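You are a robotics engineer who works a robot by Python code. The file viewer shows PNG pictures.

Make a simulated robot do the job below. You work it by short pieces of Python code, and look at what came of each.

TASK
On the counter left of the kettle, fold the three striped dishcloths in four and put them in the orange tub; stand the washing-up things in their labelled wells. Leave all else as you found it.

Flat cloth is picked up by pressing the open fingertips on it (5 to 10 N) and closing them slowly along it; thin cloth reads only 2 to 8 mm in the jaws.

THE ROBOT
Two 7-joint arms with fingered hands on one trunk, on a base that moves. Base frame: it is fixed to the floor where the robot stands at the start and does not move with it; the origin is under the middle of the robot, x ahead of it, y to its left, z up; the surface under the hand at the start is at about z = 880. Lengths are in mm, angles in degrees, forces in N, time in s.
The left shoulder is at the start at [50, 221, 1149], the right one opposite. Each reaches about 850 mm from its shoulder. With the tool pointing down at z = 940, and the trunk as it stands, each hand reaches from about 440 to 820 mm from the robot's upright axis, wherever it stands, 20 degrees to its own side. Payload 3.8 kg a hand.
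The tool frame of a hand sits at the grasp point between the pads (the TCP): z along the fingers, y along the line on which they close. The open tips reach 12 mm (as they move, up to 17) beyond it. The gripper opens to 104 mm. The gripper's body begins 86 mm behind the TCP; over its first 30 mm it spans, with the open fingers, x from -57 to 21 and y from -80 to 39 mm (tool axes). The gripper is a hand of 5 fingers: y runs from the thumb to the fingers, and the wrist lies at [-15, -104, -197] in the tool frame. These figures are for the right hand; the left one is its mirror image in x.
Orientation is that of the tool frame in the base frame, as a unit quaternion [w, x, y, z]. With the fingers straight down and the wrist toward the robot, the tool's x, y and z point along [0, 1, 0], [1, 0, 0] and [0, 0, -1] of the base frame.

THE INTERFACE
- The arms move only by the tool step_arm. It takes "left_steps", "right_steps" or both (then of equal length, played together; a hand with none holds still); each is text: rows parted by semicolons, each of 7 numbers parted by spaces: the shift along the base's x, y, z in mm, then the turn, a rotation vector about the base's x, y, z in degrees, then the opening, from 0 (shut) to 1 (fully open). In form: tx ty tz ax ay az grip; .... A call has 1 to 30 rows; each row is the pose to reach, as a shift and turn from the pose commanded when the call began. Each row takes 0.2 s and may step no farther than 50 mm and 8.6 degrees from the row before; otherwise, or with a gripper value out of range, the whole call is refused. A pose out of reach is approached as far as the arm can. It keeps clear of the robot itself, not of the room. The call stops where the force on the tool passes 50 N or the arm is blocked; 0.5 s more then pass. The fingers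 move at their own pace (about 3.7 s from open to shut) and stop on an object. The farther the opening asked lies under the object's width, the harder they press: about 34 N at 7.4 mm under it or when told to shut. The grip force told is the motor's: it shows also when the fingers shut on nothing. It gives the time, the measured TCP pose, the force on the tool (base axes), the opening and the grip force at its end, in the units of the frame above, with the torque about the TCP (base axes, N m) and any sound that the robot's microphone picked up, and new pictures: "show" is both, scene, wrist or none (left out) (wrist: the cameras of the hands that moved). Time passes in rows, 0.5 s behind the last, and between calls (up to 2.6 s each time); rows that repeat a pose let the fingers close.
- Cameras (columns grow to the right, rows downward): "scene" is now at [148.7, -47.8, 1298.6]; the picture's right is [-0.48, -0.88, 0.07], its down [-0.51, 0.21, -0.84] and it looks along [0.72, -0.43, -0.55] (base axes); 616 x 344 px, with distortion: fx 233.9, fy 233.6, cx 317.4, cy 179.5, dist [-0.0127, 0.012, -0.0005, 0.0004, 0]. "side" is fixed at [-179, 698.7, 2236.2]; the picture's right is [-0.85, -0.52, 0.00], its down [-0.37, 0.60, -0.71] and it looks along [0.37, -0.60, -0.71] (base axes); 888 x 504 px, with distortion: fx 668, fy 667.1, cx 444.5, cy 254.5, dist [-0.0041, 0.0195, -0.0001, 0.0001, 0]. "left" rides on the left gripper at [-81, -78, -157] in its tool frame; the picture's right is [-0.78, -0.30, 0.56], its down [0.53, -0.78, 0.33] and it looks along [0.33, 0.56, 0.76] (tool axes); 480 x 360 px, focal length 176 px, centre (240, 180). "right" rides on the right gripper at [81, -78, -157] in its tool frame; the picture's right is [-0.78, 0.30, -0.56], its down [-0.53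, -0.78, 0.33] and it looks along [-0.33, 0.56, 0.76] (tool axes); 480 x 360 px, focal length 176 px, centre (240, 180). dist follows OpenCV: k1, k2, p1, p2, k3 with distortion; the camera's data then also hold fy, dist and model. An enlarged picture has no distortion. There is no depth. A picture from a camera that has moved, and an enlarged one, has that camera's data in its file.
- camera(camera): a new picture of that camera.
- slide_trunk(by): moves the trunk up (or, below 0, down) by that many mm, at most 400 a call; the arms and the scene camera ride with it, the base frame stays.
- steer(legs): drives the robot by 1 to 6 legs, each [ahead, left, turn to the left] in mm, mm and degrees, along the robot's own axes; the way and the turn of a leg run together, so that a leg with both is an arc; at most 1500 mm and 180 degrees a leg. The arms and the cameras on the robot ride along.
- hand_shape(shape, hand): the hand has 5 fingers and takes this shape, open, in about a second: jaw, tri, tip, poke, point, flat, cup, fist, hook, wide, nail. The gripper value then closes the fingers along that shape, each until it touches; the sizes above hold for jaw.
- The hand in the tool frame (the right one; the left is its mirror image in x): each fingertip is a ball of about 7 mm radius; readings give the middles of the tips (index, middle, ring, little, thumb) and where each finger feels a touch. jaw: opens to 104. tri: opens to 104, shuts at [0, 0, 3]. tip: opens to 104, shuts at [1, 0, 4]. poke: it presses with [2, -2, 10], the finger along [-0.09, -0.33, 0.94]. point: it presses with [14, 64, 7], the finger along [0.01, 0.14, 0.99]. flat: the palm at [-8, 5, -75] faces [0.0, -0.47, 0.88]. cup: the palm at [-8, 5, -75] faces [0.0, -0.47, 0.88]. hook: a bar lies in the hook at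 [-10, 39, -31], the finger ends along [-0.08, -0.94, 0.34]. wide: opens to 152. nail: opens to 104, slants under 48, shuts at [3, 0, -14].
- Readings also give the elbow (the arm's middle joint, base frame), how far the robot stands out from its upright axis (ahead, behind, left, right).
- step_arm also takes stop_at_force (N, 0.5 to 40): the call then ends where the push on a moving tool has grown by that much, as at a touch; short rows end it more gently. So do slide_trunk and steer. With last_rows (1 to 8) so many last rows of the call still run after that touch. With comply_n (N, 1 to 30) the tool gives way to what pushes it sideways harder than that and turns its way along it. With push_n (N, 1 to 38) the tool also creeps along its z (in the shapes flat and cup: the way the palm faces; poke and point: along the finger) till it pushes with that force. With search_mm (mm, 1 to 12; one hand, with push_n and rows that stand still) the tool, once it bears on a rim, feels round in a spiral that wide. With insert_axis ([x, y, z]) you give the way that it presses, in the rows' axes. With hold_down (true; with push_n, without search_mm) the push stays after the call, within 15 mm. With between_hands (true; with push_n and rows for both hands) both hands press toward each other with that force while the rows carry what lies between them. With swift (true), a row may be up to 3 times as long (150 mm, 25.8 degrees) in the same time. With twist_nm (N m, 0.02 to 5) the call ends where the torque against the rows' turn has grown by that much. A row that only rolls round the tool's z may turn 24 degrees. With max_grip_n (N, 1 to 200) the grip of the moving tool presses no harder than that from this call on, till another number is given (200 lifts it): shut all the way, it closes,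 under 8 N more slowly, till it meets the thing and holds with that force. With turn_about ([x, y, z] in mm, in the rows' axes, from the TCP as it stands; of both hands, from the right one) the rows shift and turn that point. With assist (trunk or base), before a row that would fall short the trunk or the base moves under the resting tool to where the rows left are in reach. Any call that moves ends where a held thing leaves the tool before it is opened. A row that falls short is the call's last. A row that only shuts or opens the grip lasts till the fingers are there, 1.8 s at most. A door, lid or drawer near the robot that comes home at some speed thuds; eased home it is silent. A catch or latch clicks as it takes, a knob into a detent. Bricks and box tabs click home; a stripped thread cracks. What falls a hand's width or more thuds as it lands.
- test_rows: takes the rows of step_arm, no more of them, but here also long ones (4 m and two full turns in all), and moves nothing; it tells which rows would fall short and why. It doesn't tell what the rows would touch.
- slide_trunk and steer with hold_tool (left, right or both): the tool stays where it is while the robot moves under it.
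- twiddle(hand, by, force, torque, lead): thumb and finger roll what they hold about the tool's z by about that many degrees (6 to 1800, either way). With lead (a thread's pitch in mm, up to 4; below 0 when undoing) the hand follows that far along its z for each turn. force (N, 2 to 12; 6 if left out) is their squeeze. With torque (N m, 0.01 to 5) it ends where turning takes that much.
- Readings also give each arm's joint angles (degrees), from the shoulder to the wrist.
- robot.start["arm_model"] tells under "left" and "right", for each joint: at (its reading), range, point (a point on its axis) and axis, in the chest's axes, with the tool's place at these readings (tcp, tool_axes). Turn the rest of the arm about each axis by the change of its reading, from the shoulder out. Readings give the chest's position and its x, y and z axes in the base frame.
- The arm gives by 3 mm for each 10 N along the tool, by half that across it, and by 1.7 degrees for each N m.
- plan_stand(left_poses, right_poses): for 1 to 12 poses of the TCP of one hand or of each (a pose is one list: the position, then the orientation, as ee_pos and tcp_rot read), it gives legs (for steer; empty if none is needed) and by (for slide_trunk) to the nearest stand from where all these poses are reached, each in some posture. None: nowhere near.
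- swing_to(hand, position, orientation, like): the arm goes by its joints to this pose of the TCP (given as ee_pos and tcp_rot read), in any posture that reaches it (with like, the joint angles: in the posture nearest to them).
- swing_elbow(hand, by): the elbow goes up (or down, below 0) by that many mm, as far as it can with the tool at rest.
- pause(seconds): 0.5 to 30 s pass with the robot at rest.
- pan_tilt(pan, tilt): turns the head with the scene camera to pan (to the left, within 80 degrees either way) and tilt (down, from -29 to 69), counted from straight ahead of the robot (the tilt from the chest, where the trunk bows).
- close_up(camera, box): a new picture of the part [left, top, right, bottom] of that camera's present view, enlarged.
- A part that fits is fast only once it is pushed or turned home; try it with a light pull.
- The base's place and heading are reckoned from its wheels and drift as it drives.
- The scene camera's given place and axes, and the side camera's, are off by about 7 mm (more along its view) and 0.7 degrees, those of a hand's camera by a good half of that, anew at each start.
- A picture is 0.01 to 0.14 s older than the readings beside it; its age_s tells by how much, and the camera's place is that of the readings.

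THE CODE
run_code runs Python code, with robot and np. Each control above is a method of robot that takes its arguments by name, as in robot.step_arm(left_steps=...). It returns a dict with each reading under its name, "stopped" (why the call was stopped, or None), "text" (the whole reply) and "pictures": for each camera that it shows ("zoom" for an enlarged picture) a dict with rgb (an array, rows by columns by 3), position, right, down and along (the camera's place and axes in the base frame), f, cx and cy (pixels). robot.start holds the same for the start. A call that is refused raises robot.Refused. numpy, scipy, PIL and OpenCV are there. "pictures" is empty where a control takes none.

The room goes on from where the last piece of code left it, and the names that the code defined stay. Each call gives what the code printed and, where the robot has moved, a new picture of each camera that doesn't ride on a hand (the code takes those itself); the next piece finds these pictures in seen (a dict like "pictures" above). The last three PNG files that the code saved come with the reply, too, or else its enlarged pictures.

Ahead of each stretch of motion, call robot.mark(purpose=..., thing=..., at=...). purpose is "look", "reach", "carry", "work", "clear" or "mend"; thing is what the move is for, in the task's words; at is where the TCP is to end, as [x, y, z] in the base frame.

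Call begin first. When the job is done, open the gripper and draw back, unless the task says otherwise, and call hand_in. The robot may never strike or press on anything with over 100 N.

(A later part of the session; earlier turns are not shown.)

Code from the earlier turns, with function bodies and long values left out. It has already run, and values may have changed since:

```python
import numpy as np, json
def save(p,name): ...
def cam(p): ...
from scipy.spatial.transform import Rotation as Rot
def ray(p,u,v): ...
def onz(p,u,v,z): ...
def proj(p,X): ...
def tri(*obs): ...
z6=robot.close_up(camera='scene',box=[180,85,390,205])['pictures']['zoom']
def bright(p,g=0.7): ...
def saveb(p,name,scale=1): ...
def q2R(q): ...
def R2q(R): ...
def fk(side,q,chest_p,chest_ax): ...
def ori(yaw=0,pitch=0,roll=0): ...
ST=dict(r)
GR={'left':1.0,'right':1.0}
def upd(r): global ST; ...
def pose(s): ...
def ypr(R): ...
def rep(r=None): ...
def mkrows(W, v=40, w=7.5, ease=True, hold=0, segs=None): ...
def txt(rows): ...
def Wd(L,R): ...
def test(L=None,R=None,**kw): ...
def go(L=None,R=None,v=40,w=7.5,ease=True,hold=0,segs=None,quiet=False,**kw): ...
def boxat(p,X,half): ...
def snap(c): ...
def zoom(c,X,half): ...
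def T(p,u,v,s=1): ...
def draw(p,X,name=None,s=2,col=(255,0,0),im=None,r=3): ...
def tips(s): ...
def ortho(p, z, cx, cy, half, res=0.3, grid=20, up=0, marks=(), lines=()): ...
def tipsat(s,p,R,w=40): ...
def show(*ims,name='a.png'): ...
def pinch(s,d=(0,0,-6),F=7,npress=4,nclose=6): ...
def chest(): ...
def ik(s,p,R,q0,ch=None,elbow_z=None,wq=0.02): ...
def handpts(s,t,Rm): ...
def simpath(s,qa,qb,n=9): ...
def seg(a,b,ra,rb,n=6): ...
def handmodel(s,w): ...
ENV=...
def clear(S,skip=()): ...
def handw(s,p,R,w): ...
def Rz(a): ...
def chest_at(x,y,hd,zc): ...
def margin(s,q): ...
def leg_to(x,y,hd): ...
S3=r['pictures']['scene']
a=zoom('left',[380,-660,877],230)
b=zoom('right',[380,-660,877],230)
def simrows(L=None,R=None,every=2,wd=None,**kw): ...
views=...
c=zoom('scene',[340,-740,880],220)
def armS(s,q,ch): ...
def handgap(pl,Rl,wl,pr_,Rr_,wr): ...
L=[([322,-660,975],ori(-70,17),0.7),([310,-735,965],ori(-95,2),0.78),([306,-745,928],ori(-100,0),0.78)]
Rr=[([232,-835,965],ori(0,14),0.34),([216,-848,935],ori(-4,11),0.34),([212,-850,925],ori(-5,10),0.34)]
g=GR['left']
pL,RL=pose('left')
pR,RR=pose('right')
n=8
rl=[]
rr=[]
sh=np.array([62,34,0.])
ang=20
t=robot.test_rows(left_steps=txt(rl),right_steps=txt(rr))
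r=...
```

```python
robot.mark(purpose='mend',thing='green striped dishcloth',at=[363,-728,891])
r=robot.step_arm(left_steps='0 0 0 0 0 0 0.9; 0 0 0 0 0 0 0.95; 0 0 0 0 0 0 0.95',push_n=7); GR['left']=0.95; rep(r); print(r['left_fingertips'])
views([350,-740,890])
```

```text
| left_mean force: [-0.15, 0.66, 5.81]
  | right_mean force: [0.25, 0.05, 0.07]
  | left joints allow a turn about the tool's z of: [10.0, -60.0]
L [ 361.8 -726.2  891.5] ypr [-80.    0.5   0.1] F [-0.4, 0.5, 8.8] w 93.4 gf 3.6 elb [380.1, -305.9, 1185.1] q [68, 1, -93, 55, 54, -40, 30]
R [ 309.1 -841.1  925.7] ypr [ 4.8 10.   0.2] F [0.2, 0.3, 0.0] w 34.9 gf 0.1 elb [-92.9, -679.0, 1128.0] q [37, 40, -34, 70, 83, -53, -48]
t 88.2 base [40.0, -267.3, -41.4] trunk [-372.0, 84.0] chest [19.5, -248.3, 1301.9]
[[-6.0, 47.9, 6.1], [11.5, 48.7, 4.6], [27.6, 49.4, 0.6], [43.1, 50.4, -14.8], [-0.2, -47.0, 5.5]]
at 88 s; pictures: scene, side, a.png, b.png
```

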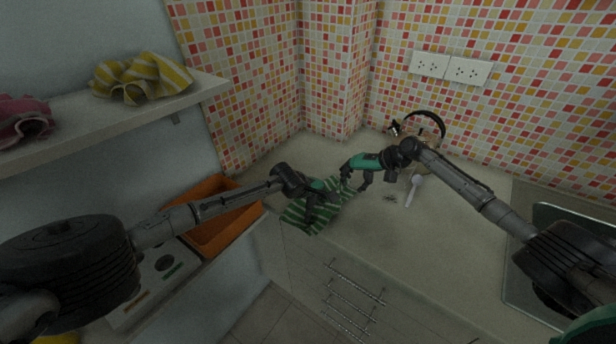

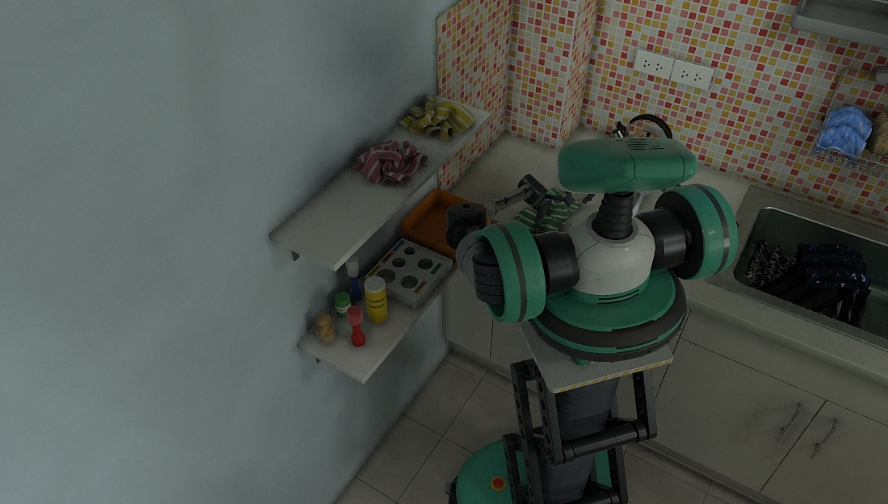

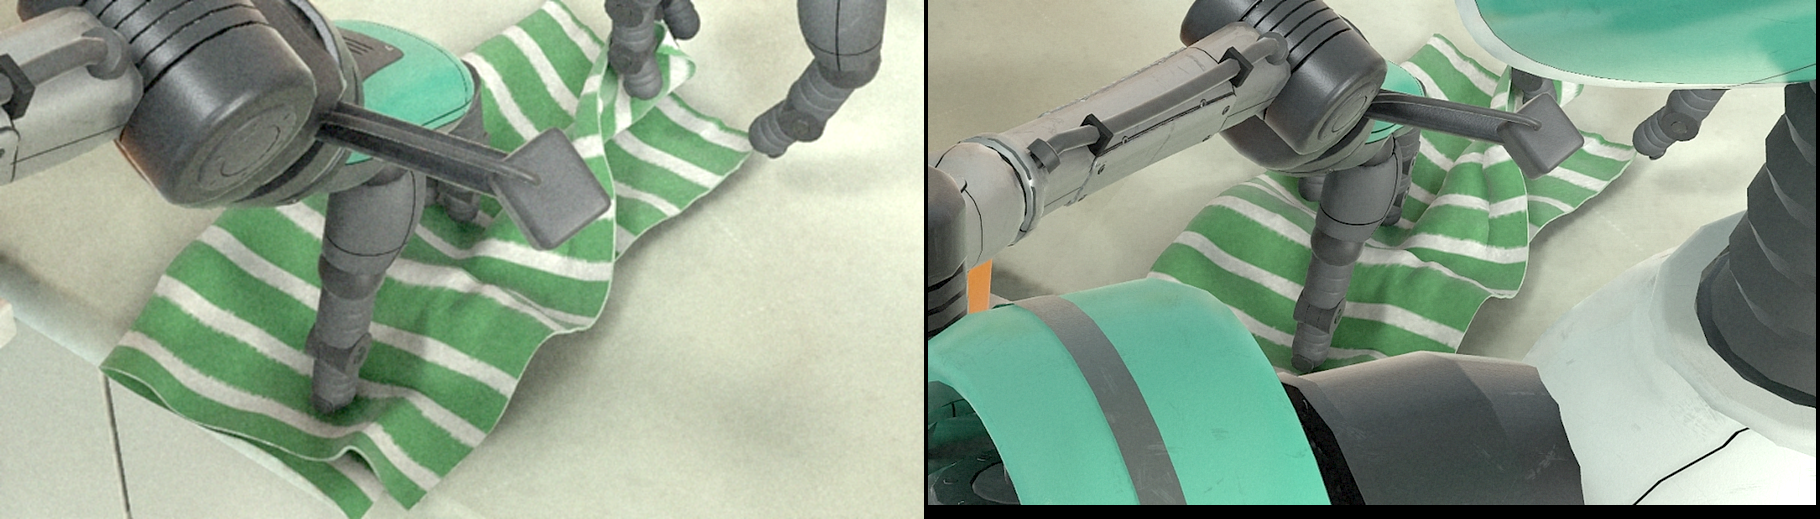

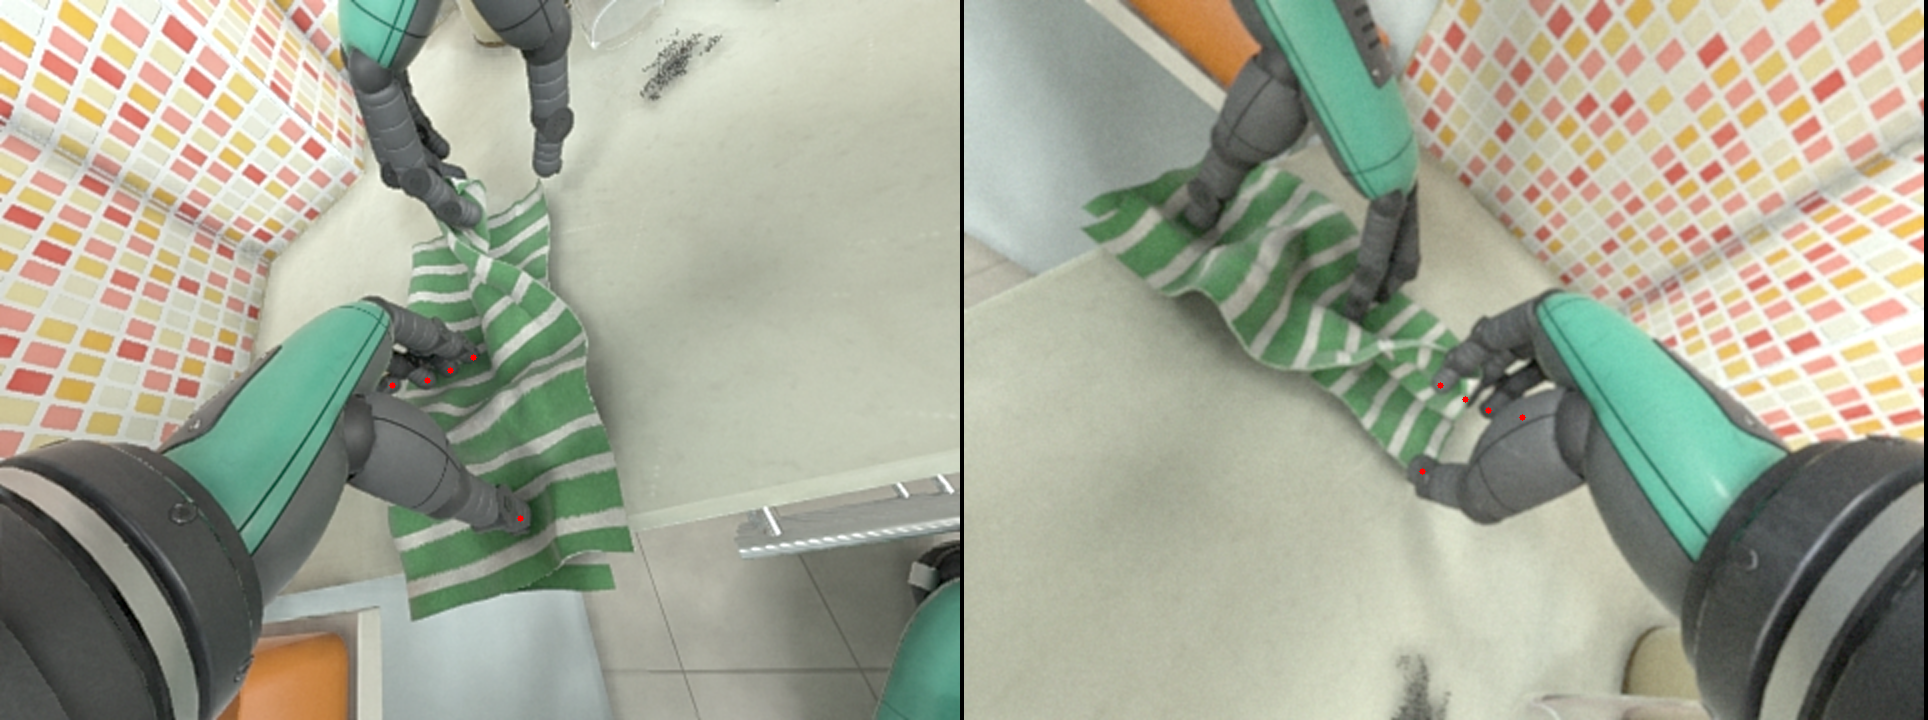

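```python
Rr=[([280,-862,924],None,None),([245,-874,938],None,None)]
simrows(None,Rr,v=14)
robot.mark(purpose='mend',thing='green striped dishcloth',at=[245,-874,938])
r=go(None,Rr,v=14,stop_at_force=3.5)
views([340,-770,890])
```

```text
right arm [('glass', (87, 2)), ('kettle', (104, 6))] hand [('counter', (32, 2, 36)), ('glass', (44, 6, 27)), ('kettle', (107, 6, 64))] mrg 59 elb [-135. -683. 1140.]
  | right joints allow a turn about the tool's z of: [190.0, -50.0]
L [ 362.4 -727.4  890.5] ypr [-80.    0.6   0.1] F [-0.2, -0.3, 7.4] w 89.6 gf 0.5 elb [380.0, -306.9, 1184.0] q [68, 0, -93, 55, 54, -40, 30]
R [ 245.4 -874.2  937.1] ypr [ 4.8 10.   0.3] F [0.5, 0.0, 0.1] w 34.9 gf 0.0 elb [-133.9, -682.9, 1138.0] q [32, 48, -28, 72, 90, -56, -54]
t 92.0 base [40.0, -267.3, -41.4] trunk [-372.0, 84.0] chest [19.9, -249.4, 1301.8]
at 92 s; pictures: scene, side, a.png, b.png
```

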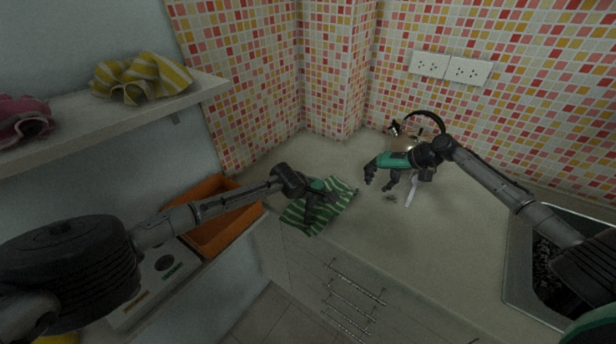

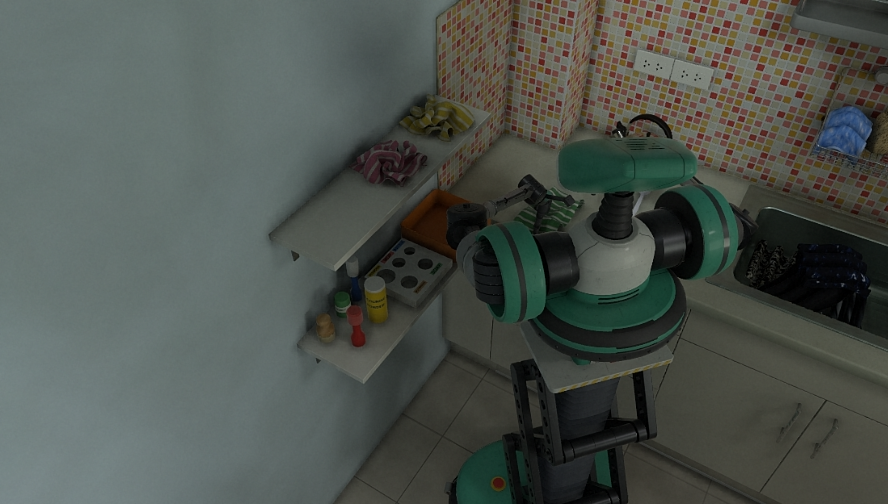

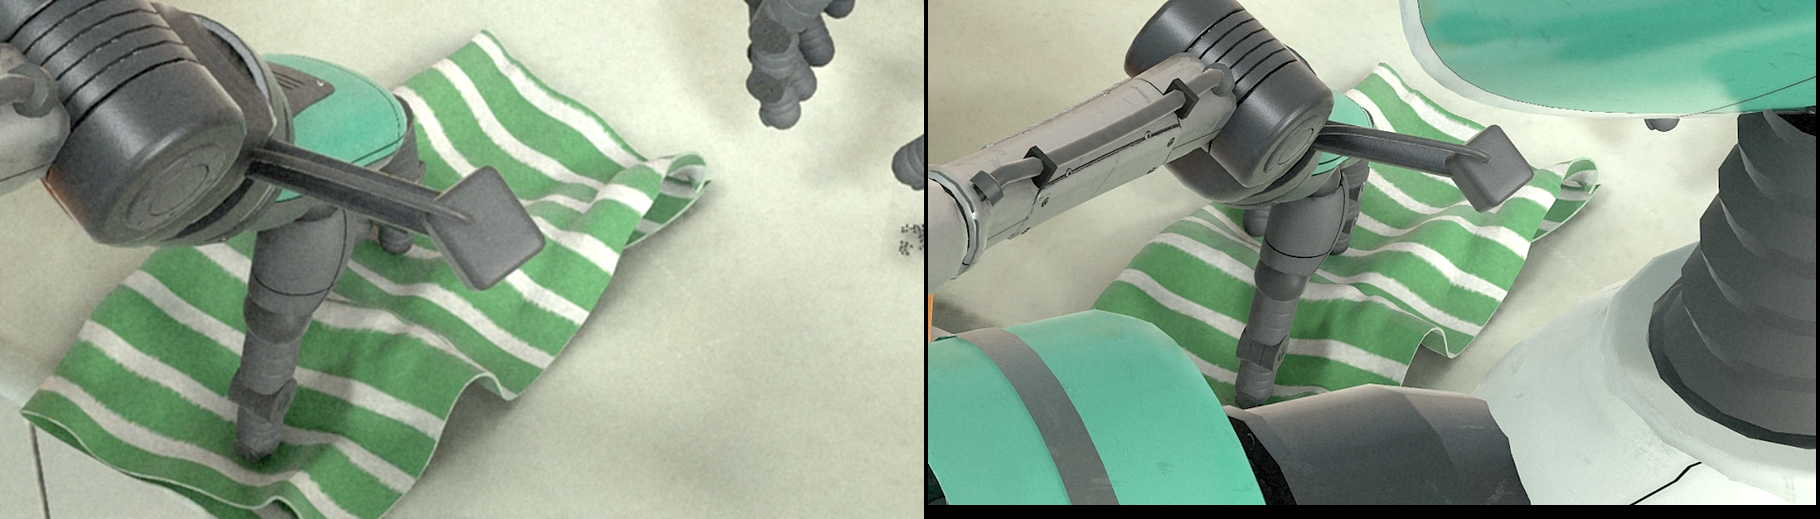

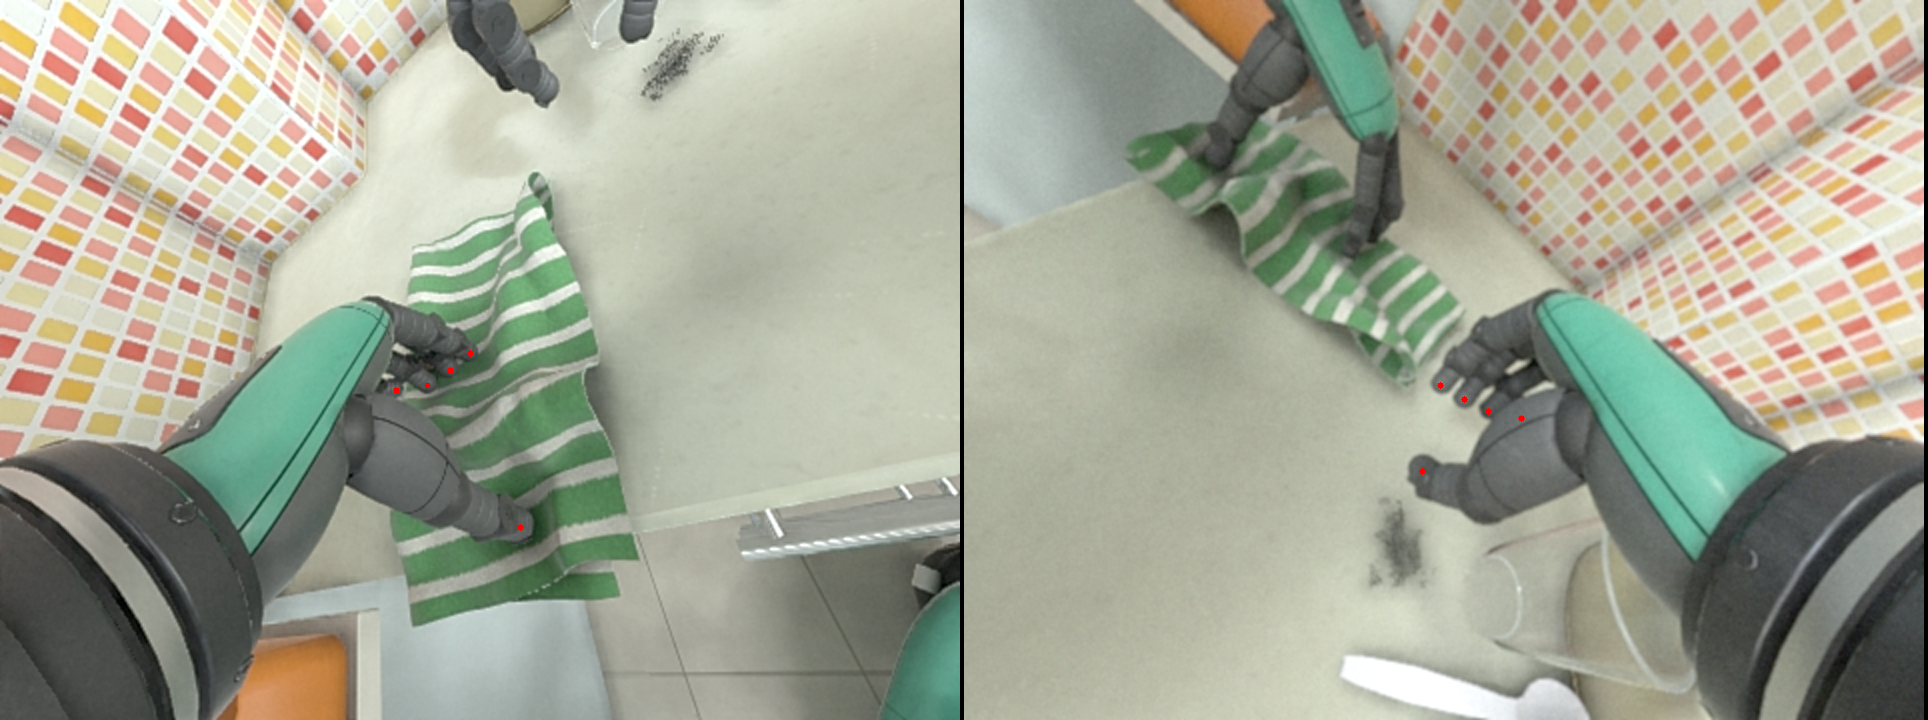

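```python
show(ortho(a,883,350,-750,150,res=0.4,up=-90),ortho(b,883,350,-750,150,res=0.4,up=-90))
cr=zoom('scene',[205,-900,877],70); show(ortho(cr,878,205,-920,80,res=0.3,up=-90),ortho(z6,878,205,-920,80,res=0.3,up=-90),ortho(S3,878,205,-920,80,res=0.3,up=-90),name='b.png')
```

```text
at 92 s; pictures: a.png, b.png
```

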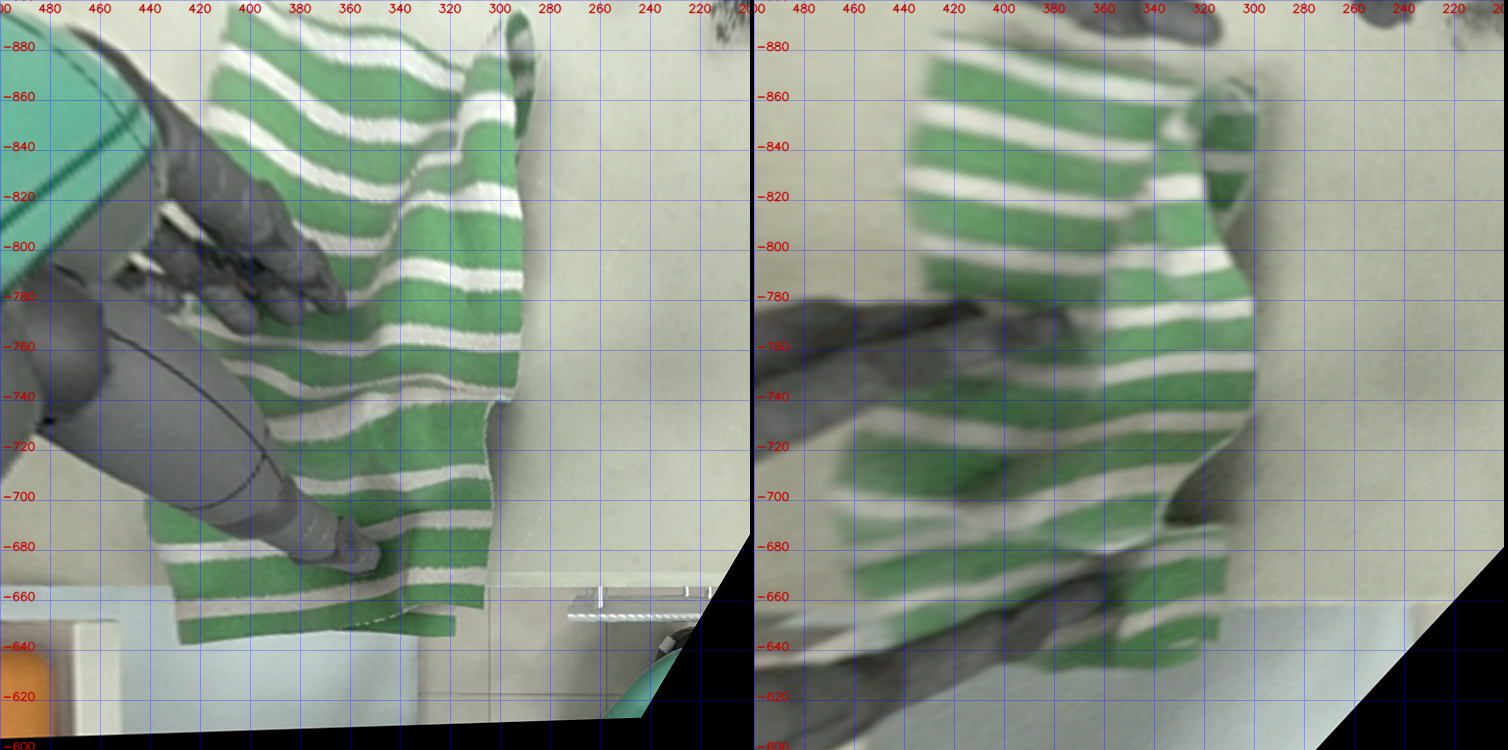

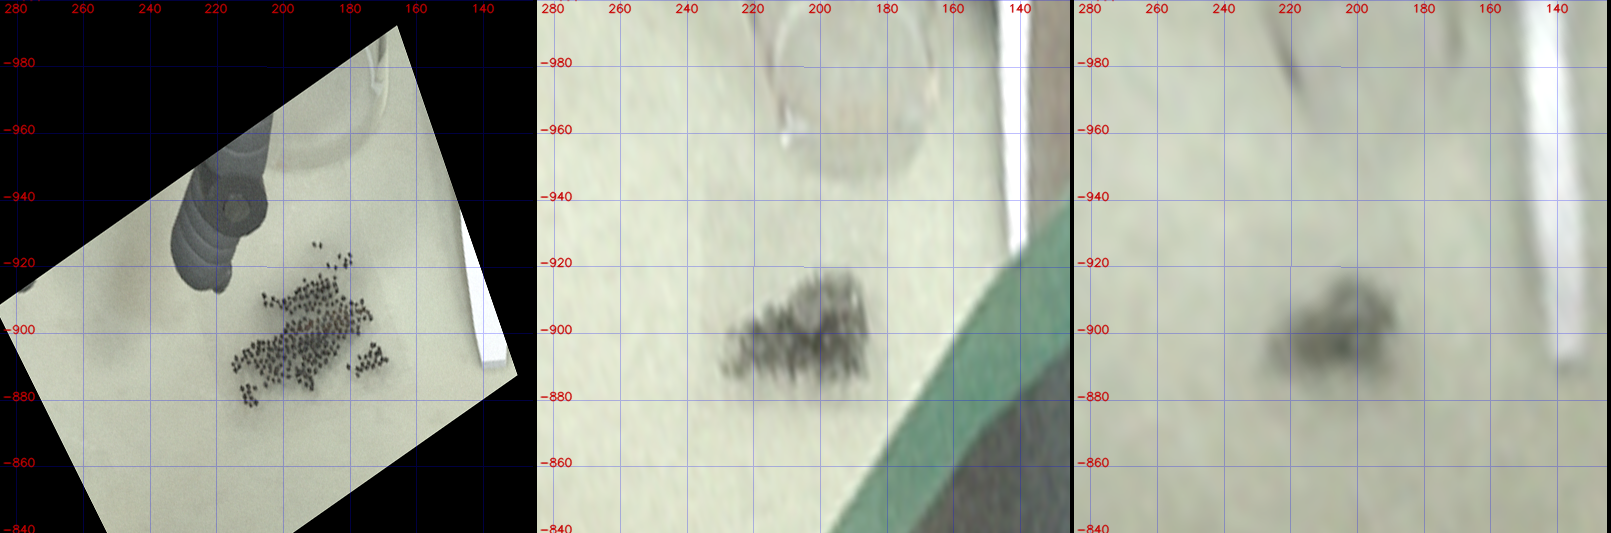

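```python
def simrows(L=None,R=None,every=1,q0=None,verbose=False,**kw):
    rows=mkrows(Wd(L,R),**kw); ch=chest(); res={}
    for s,x in rows.items():
        p0,Rr_=pose(s); q=np.array(ST[s+'_joint angles']) if q0 is None else q0; wa={};wh={}; mm=999
        for i in list(range(0,len(x),every))+[len(x)-1]:
            p=p0+x[i,:3]; Ri=Rot.from_rotvec(x[i,3:6],degrees=True)*Rr_
            q,e=ik(s,p,Ri,q,ch); mm=min(mm,margin(s,q))
            if verbose: print(i,p.round(0),q.round(0),fk(s,q,*ch)[0][3].round(0),round(e))
            for k,v in clear(armS(s,q,ch)).items(): wa[k]=min(wa.get(k,(999,)),(v[0],i))
            for k,v in clear(handw(s,p,Ri,x[i,6]*104)).items(): wh[k]=min(wh.get(k,(999,)),(v[0],i,v[1]))
        print(s,'arm',sorted(wa.items(),key=lambda kv:kv[1])[:2],'hand',sorted(wh.items(),key=lambda kv:kv[1])[:3],'mrg %.0f'%mm,'elb',fk(s,q,*ch)[0][3].round(0))
        res[s]=(min(v[0] for v in wa.values()),min(v[0] for v in wh.values()))
    return res
ENV['counter']=([-1500,-1300,830],[690,-664,878])
L=[([362,-707,891],None,None),([362,-690,930],ori(-83,12),0.7),([362,-620,925],ori(-87,45),0.5),([362,-605,888],ori(-88,62),0.45),([362,-645,878],ori(-88,62),0.45)]
simrows(L,None,v=25,verbose=True,every=2)
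pL,RL=pose('left')
for ez in (1150,1120,1100):
    q,e=ik('left',pL,RL,np.array(ST['left_joint angles']),elbow_z=ez); print(ez,q.round(0),fk('left',q,*chest())[0][3].round(0)); simrows(L,None,v=25,q0=q,every=2)
```

```text
0 [ 362. -716.  891.] [ 68.   3. -94.  60.  52. -40.  32.] [ 389. -296. 1184.] 0
2 [ 362. -695.  920.] [ 67.  14. -92.  76.  42. -39.  40.] [ 422. -253. 1182.] 0
4 [ 362. -672.  930.] [ 56.  24. -84.  89.  20. -31.  46.] [ 430. -190. 1144.] 0
6 [ 362. -641.  928.] [ 36.  31. -69.  96.  -1. -19.  48.] [ 400. -122. 1091.] 0
8 [ 362. -618.  924.] [ 16.  27. -50.  94. -10.   0.  38.] [ 335.  -80. 1045.] 0
10 [ 362. -605.  892.] [  7.  18. -40.  78.  -8.  29.  25.] [ 283.  -91. 1022.] 0
12 [ 362. -631.  879.] [ 11.  13. -41.  69.  -8.  32.  24.] [ 281. -123. 1021.] 0
13 [ 362. -645.  878.] [ 13.  11. -41.  66.  -8.  33.  24.] [ 281. -139. 1022.] 0
left arm [('ushelf', (44, 2)), ('lshelf', (57, 12))] hand [('counter', (1, 0, 9)), ('tubF', (60, 12, 57)), ('lshelf', (60, 12, 64))] mrg 26 elb [ 281. -139. 1022.]
1150 [ 59.  -0. -76.  55.  43. -46.  21.] [ 363. -297. 1150.]
left arm [('lshelf', (57, 12)), ('tubF', (64, 13))] hand [('counter', (1, 0, 9)), ('tubF', (60, 12, 57)), ('lshelf', (60, 12, 64))] mrg 25 elb [ 296. -137. 1027.]
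1120 [ 50.  -4. -59.  55.  31. -51.  12.] [ 335. -293. 1121.]
left arm [('lshelf', (57, 12)), ('tubF', (64, 13))] hand [('counter', (1, 0, 9)), ('tubF', (60, 12, 57)), ('lshelf', (60, 12, 64))] mrg 21 elb [ 312. -136. 1033.]
1100 [ 42. -10. -43.  55.  19. -55.   2.] [ 302. -296. 1101.]
left arm [('lshelf', (57, 12)), ('tubF', (64, 13))] hand [('counter', (1, 0, 9)), ('tubF', (60, 12, 57)), ('lshelf', (60, 12, 64))] mrg 15 elb [ 327. -138. 1041.]
at 92 s; pictures: none, as the robot has not moved
```

```python
robot.mark(purpose='work',thing='green striped dishcloth',at=[362,-706,891])
r=robot.step_arm(left_steps='0 5 0 0 0 0 0.95; 0 11 0 0 0 0 0.95; 0 17 0 0 0 0 0.95; 0 21 0 0 0 0 0.95'); upd(r)
L=[([362,-703,915],ori(-80,2),0.95),([362,-680,940],ori(-83,16),0.8),([364,-620,930],ori(-87,45),0.55),([366,-590,888],ori(-88,64),0.48)]
Rr=[([240,-866,960],None,None),([228,-835,990],None,None),([215,-795,1005],ori(2,15),None),([210,-775,1005],ori(0,18),None)]
res=simrows(L,Rr,v=28,every=2)
if test(L,Rr,v=28) and res['left'][0]>15:
    robot.mark(purpose='reach',thing='green striped dishcloth',at=[366,-590,888])
    r=go(L,Rr,v=28)
    views([365,-720,885])
```

```text
left arm [('ushelf', (38, 2)), ('lshelf', (53, 10))] hand [('counter', (15, 0, 9)), ('lshelf', (56, 10, 64)), ('tubF', (57, 10, 57))] mrg 30 elb [ 280.  -84. 1021.]
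right arm [('kettle', (107, 0)), ('glass', (114, 0))] hand [('glass', (44, 0, 27)), ('counter', (56, 0, 36)), ('kettle', (110, 0, 64))] mrg 33 elb [-253. -667. 1197.]
11 rows: every row is in reach
  | left joints allow a turn about the tool's z of: [210.0, -30.0]
  | right joints allow a turn about the tool's z of: [0.0, -160.0]
L [ 366.8 -588.2  884.6] ypr [-87.9  63.1   0. ] F [0.1, -0.6, 0.3] w 46.1 gf 0.0 elb [232.9, -96.9, 1011.0] q [0, 9, -24, 77, -35, 38, 41]
R [ 209.7 -775.5 1005.2] ypr [ 0.5 18.  -0.3] F [0.6, -0.2, 0.4] w 34.9 gf 0.0 elb [-253.8, -670.1, 1206.0] q [3, 72, -15, 111, 95, -33, -33]
t 96.3 base [40.0, -267.2, -41.4] trunk [-372.0, 84.0] chest [20.4, -249.8, 1302.3]
at 96 s; pictures: scene, side, a.png, b.png
```

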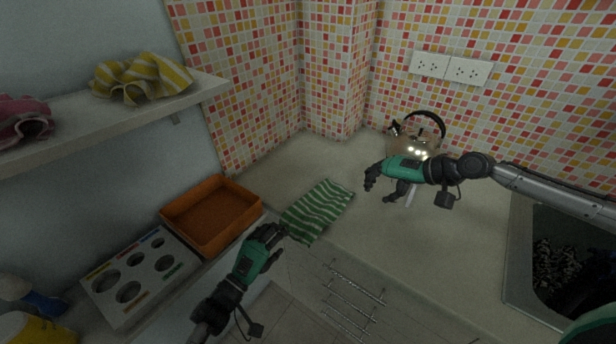

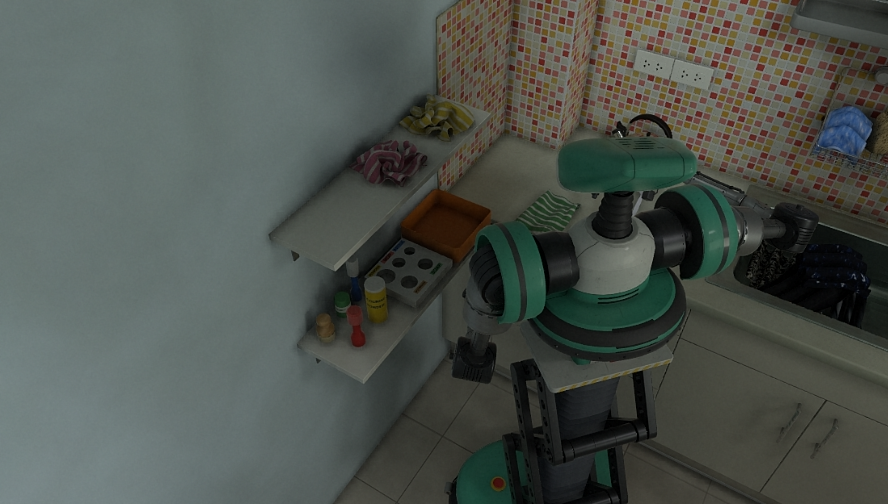

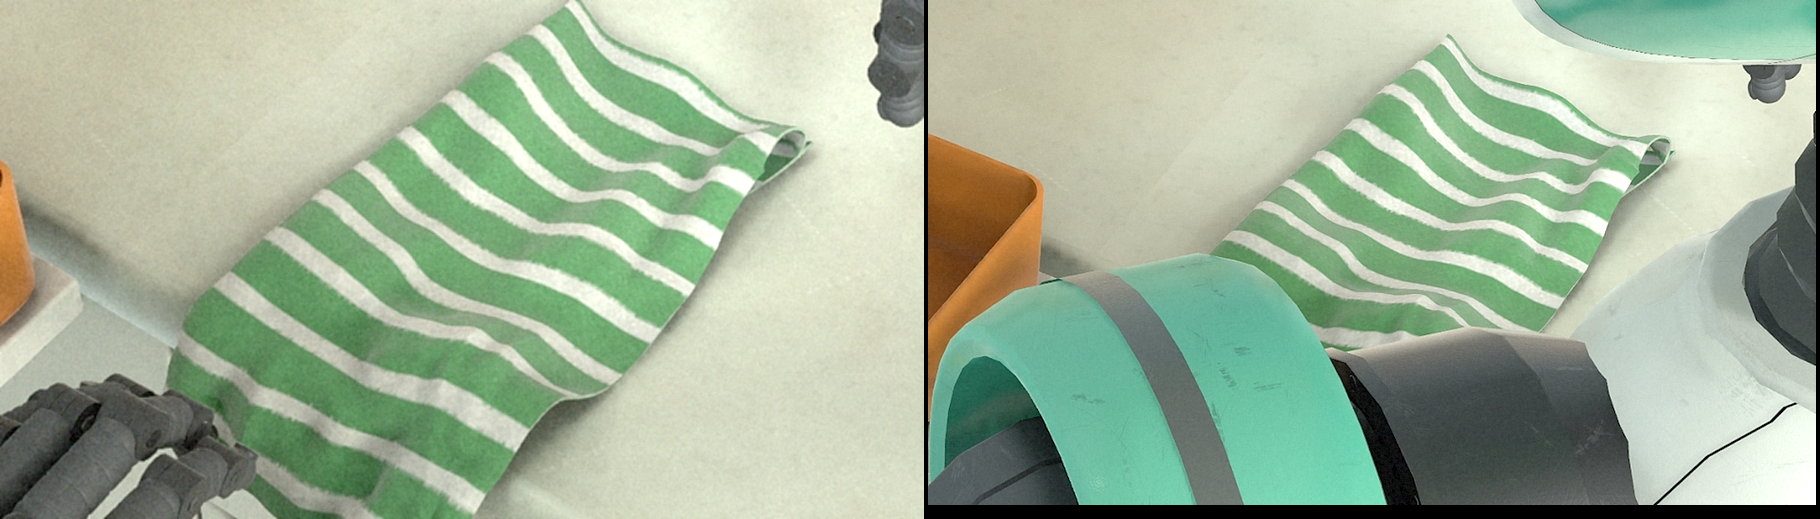

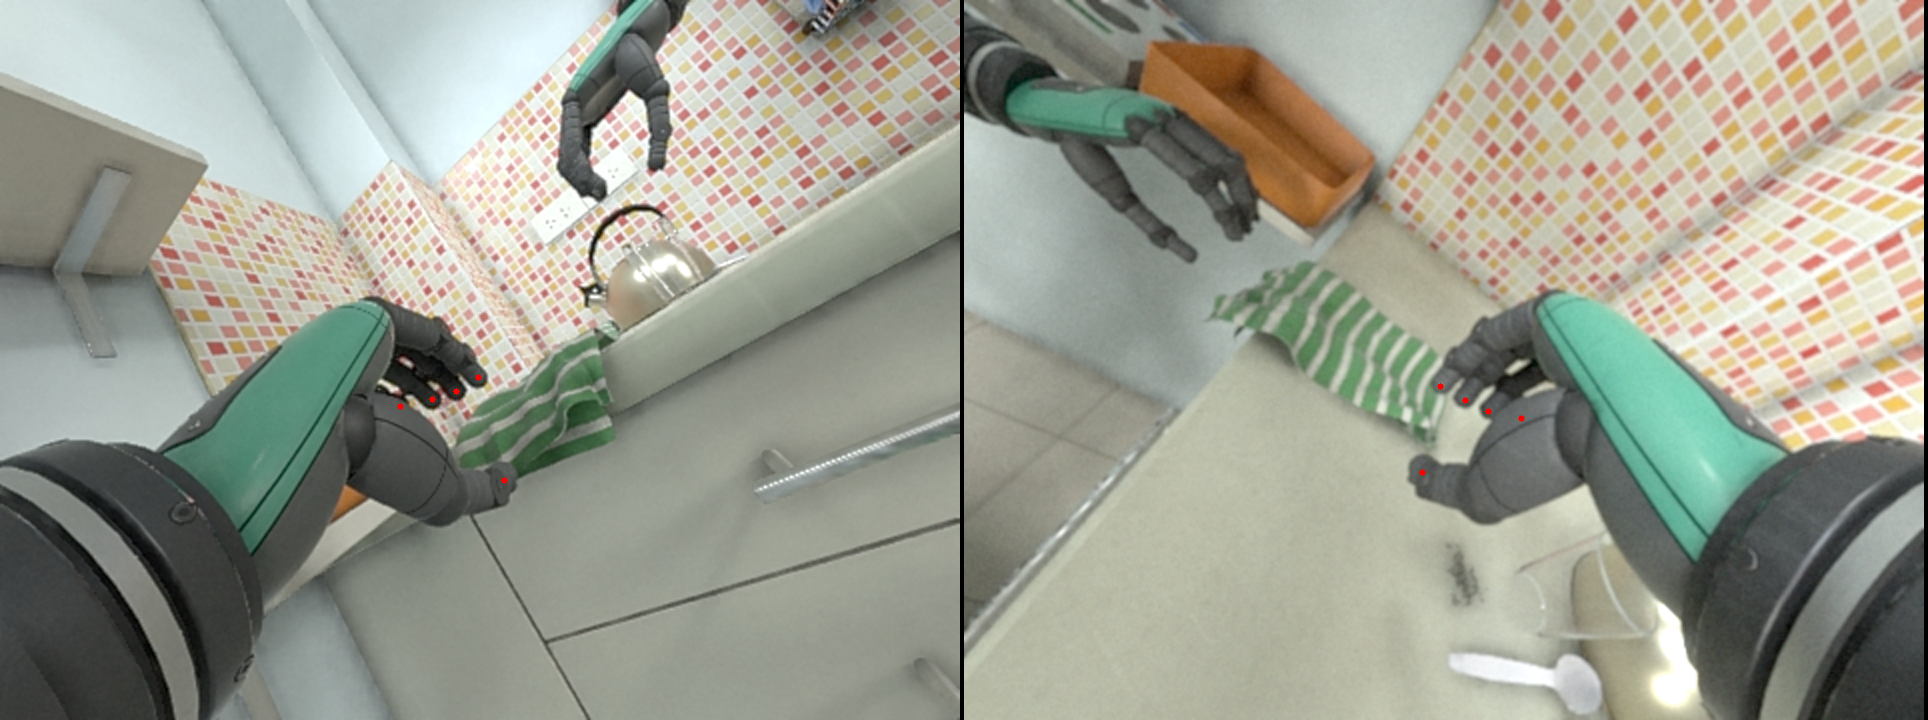

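```python
X=[365,-640,868]
a=zoom('left',X,95); b=zoom('right',X,95); c=zoom('scene',X,110)
pts=[[365,-645,870],[365,-664,878],[305,-664,878],[425,-664,878]]
show(draw(a,pts,s=1.8),draw(b,pts,s=1.8)); draw(c,pts,s=1.8,name='b.png');
```

```text
at 96 s; pictures: a.png, b.png
```

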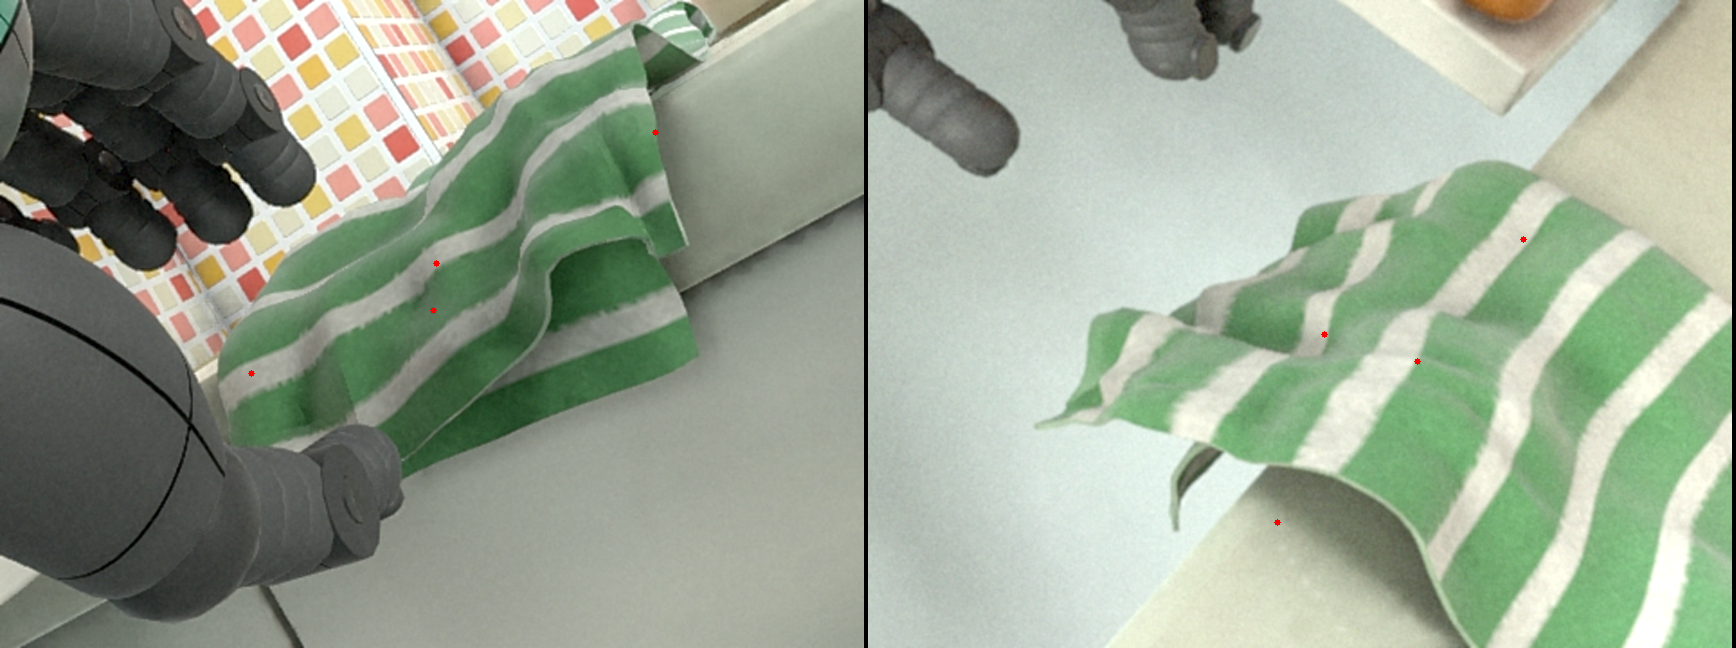

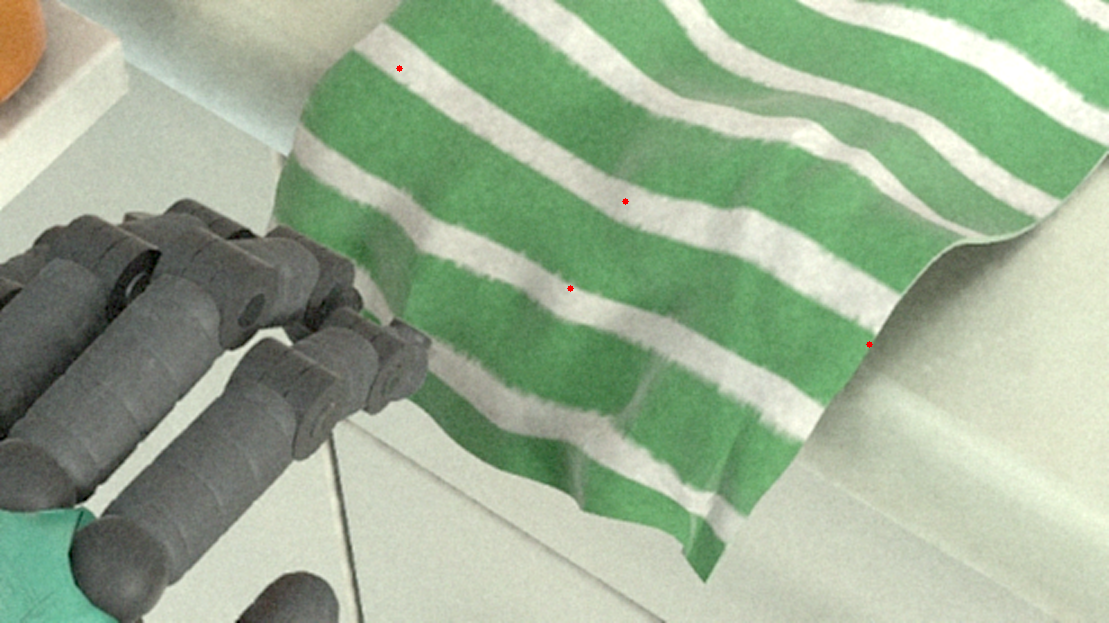

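```python
print('top corner',tri(T(a,689,245,1.8),T(b,1034-868,427,1.8)),tri(T(a,689,245,1.8),T(c,704,583,1.8)))
print('low corner',tri(T(a,698,355,1.8),T(b,1177-868,530,1.8)))
def ony(p,u,v,y):
    o,d=ray(p,u,v); return o+d*(y-o[1])/d[1]
def onx(p,u,v,x):
    o,d=ray(p,u,v); return o+d*(x-o[0])/d[0]
print('counter top/bottom edge at y=-664',ony(a,740/1.8,42/1.8,-664),ony(a,760/1.8,255/1.8,-664))
print('edge from right cam',onz(b,(1150-868)/1.8,598/1.8,878))
print('low edge mid',ony(a,480/1.8,442/1.8,-643),'top edge mid',ony(a,480/1.8,395/1.8,-632))
print('stripe2',tri(T(a,652,97,1.8),T(b,1195-868,437,1.8)),'stripe1',tri(T(a,671,190,1.8),T(b,1107-868,415,1.8)))
```

```text
top corner (array([ 307.8, -618.6,  860.5]), [1.8, 1.8]) (array([ 306.2, -611.6,  860.5]), [0.8, 0.8])
low corner (array([ 322.3, -645.4,  836.8]), [2.0, 2.0])
counter top/bottom edge at y=-664 [ 279.9 -664.   885.3] [ 301.1 -664.   844.2]
edge from right cam [ 275.7 -656.4  878. ]
low edge mid [ 371.1 -643.   840.2] top edge mid [ 361.1 -632.   851. ]
stripe2 (array([ 301.6, -645.3,  886.9]), [2.6, 2.6]) stripe1 (array([ 307.7, -628.7,  871. ]), [3.8, 3.8])
at 96 s; pictures: none, as the robot has not moved
```

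```python
a1=snap('left')
print('door T',tri(T(a1,546,641,2),T(S3,707,590,2.5)))
Rg=ori(-88,70)
def thumb2tcp(th,R,w): 
    return np.array(th,float)-R.apply([0,-(w/2+7.5),4])
L=[(thumb2tcp([368,-600,822],Rg,72),Rg,0.7),(thumb2tcp([368,-630,820],Rg,79),Rg,0.76),(thumb2tcp([368,-651,821],Rg,79),Rg,0.76)]
print([l[0] for l in L])
sg=[4,2,2]
res=simrows(L,None,v=16,segs=sg,every=2)
if test(L,None,v=16,segs=sg):
    robot.mark(purpose='reach',thing='green striped dishcloth',at=L[-1][0].tolist())
    r=go(L,None,v=16,segs=sg)
    X=[365,-645,860]
    a=zoom('left',X,95); b=zoom('right',X,95)
    show(draw(a,tips('left'),s=1.8),draw(b,tips('left'),s=1.8))
```

```text
door T (array([ 456.8, -663.3,  723.1]), [5.3, 5.3])
[array([ 368.4, -611.1,  864.2]), array([ 368.4, -642.3,  865.5]), array([ 368.4, -663.3,  866.5])]
left arm [('lshelf', (52, 0)), ('holder', (64, 0))] hand [('counter', (8, 8, 36)), ('lshelf', (53, 4, 59)), ('tubF', (54, 4, 57))] mrg 17 elb [ 250. -208. 1030.]
9 rows: every row is in reach
  | left joints allow a turn about the tool's z of: [240.0, -30.0]
L [ 368.  -663.7  866.6] ypr [-88.1  70.1   0.1] F [0.3, -0.6, 0.2] w 78.4 gf 0.2 elb [260.1, -203.2, 1030.9] q [18, -3, -27, 42, -22, 53, 25]
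R [ 209.7 -775.8 1005. ] ypr [ 0.4 18.  -0.2] F [0.5, -0.2, 0.3] w 34.9 gf 0.1 elb [-253.8, -670.1, 1206.0] q [3, 72, -15, 110, 95, -33, -33]
t 98.6 base [40.0, -267.3, -41.4] trunk [-372.0, 84.0] chest [20.3, -249.8, 1302.3]
at 99 s; pictures: scene, side, a.png
```

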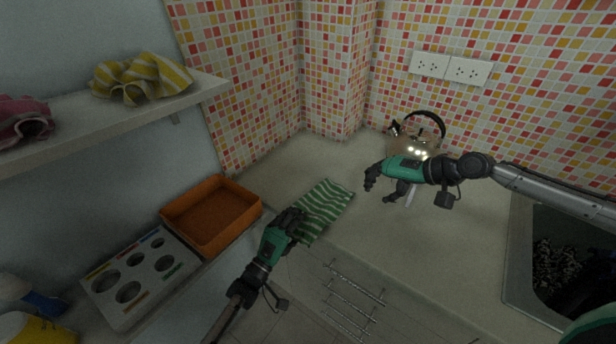

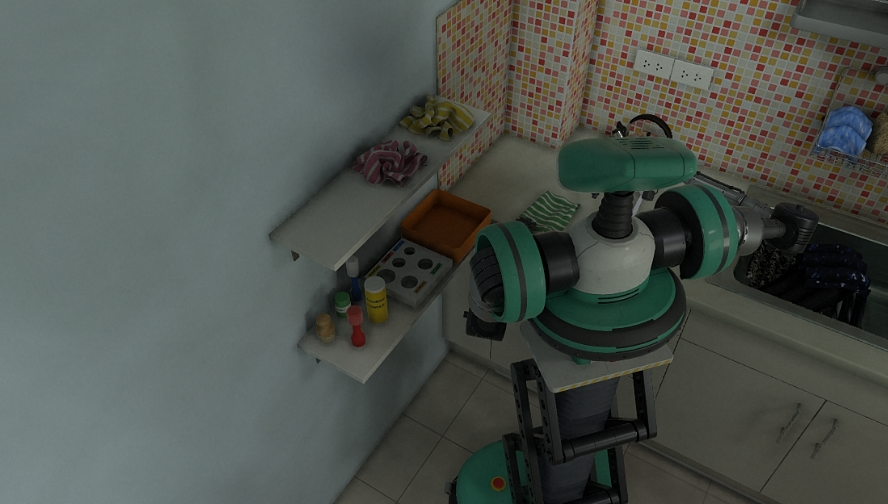

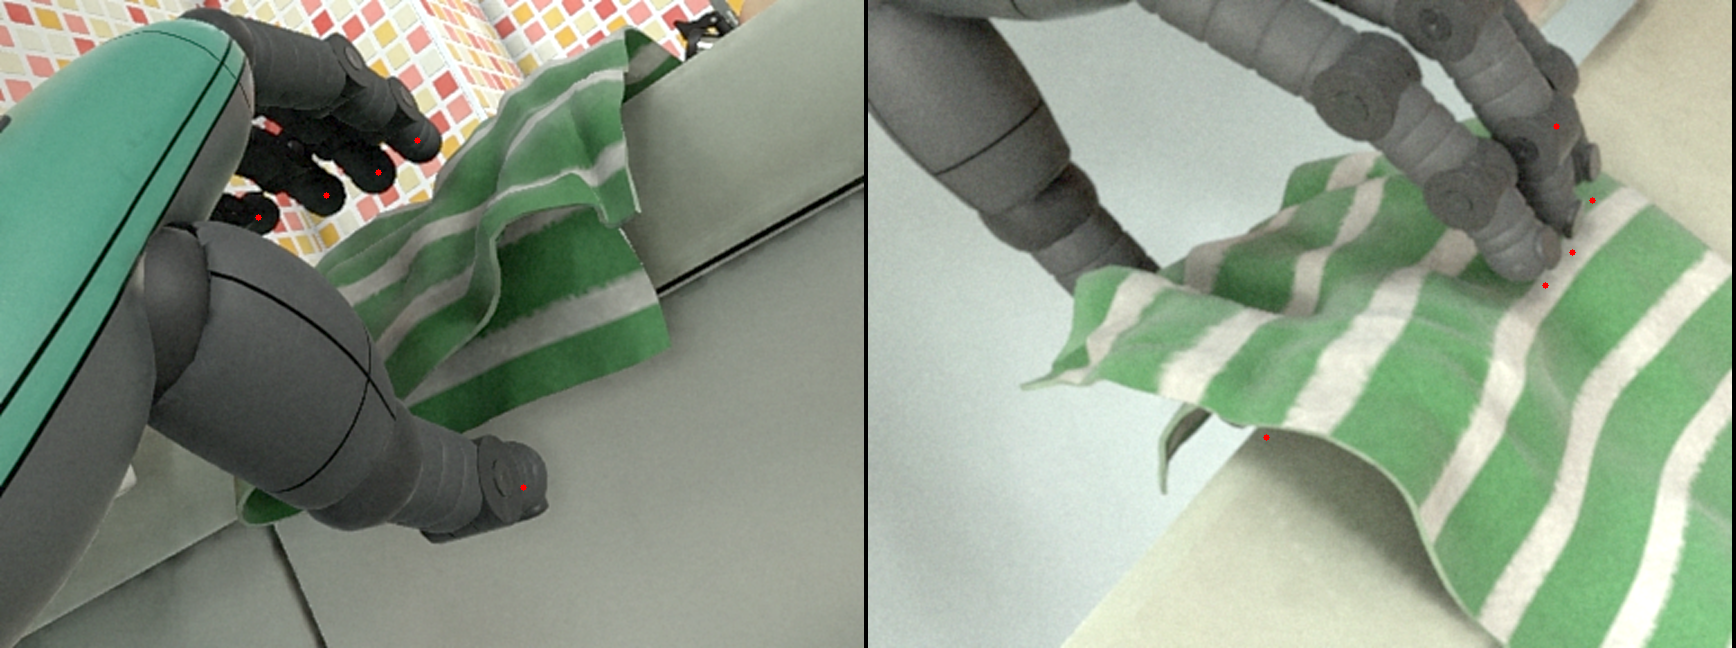

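```python
L=[(thumb2tcp([368,-650,848],Rg,66),Rg,0.63),(thumb2tcp([368,-646,864],Rg,44),Rg,0.42),(thumb2tcp([368,-641,874],Rg,20),Rg,0.19),(thumb2tcp([368,-639,878],Rg,3),Rg,0.0)]
print([l[0] for l in L])
sg=[3,4,4,3]
robot.mark(purpose='work',thing='green striped dishcloth',at=L[-1][0].tolist())
r=go(L,None,v=16,segs=sg,ease=False,hold=2,max_grip_n=14)
print(r['left_fingertips'])
X=[365,-645,875]
a=zoom('left',X,95); b=zoom('right',X,95)
show(draw(a,tips('left'),s=1.8),draw(b,tips('left'),s=1.8))
```

```text
[array([ 368.4, -660.1,  887.4]), array([ 368.2, -652.3,  893.1]), array([ 368.1, -643.2,  891.8]), array([ 368. , -638.3,  887.8])]
  | left_mean force: [0.13, -0.81, 0.35]
  | right_mean force: [0.41, -0.23, 0.3]
  | left joints allow a turn about the tool's z of: [210.0, -30.0]
L [ 368.1 -638.2  887.7] ypr [-87.9  69.9  -0.2] F [0.0, -0.7, 0.3] w 0.0 gf 13.9 elb [253.2, -155.9, 1017.9] q [10, 3, -28, 59, -22, 46, 29]
R [ 209.7 -775.7 1005. ] ypr [ 0.4 18.  -0.2] F [0.2, -0.1, 0.3] w 34.9 gf 0.0 elb [-253.8, -670.1, 1206.0] q [3, 72, -15, 110, 95, -33, -33]
t 102.3 base [40.0, -267.3, -41.4] trunk [-372.0, 84.0] chest [20.3, -249.6, 1302.3]
[[-6.6, 2.9, 3.9], [11.5, 3.4, 3.8], [26.8, -0.2, -0.6], [42.8, 42.3, -12.0], [0.5, -8.6, 4.7]]
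at 103 s; pictures: scene, side, a.png
```

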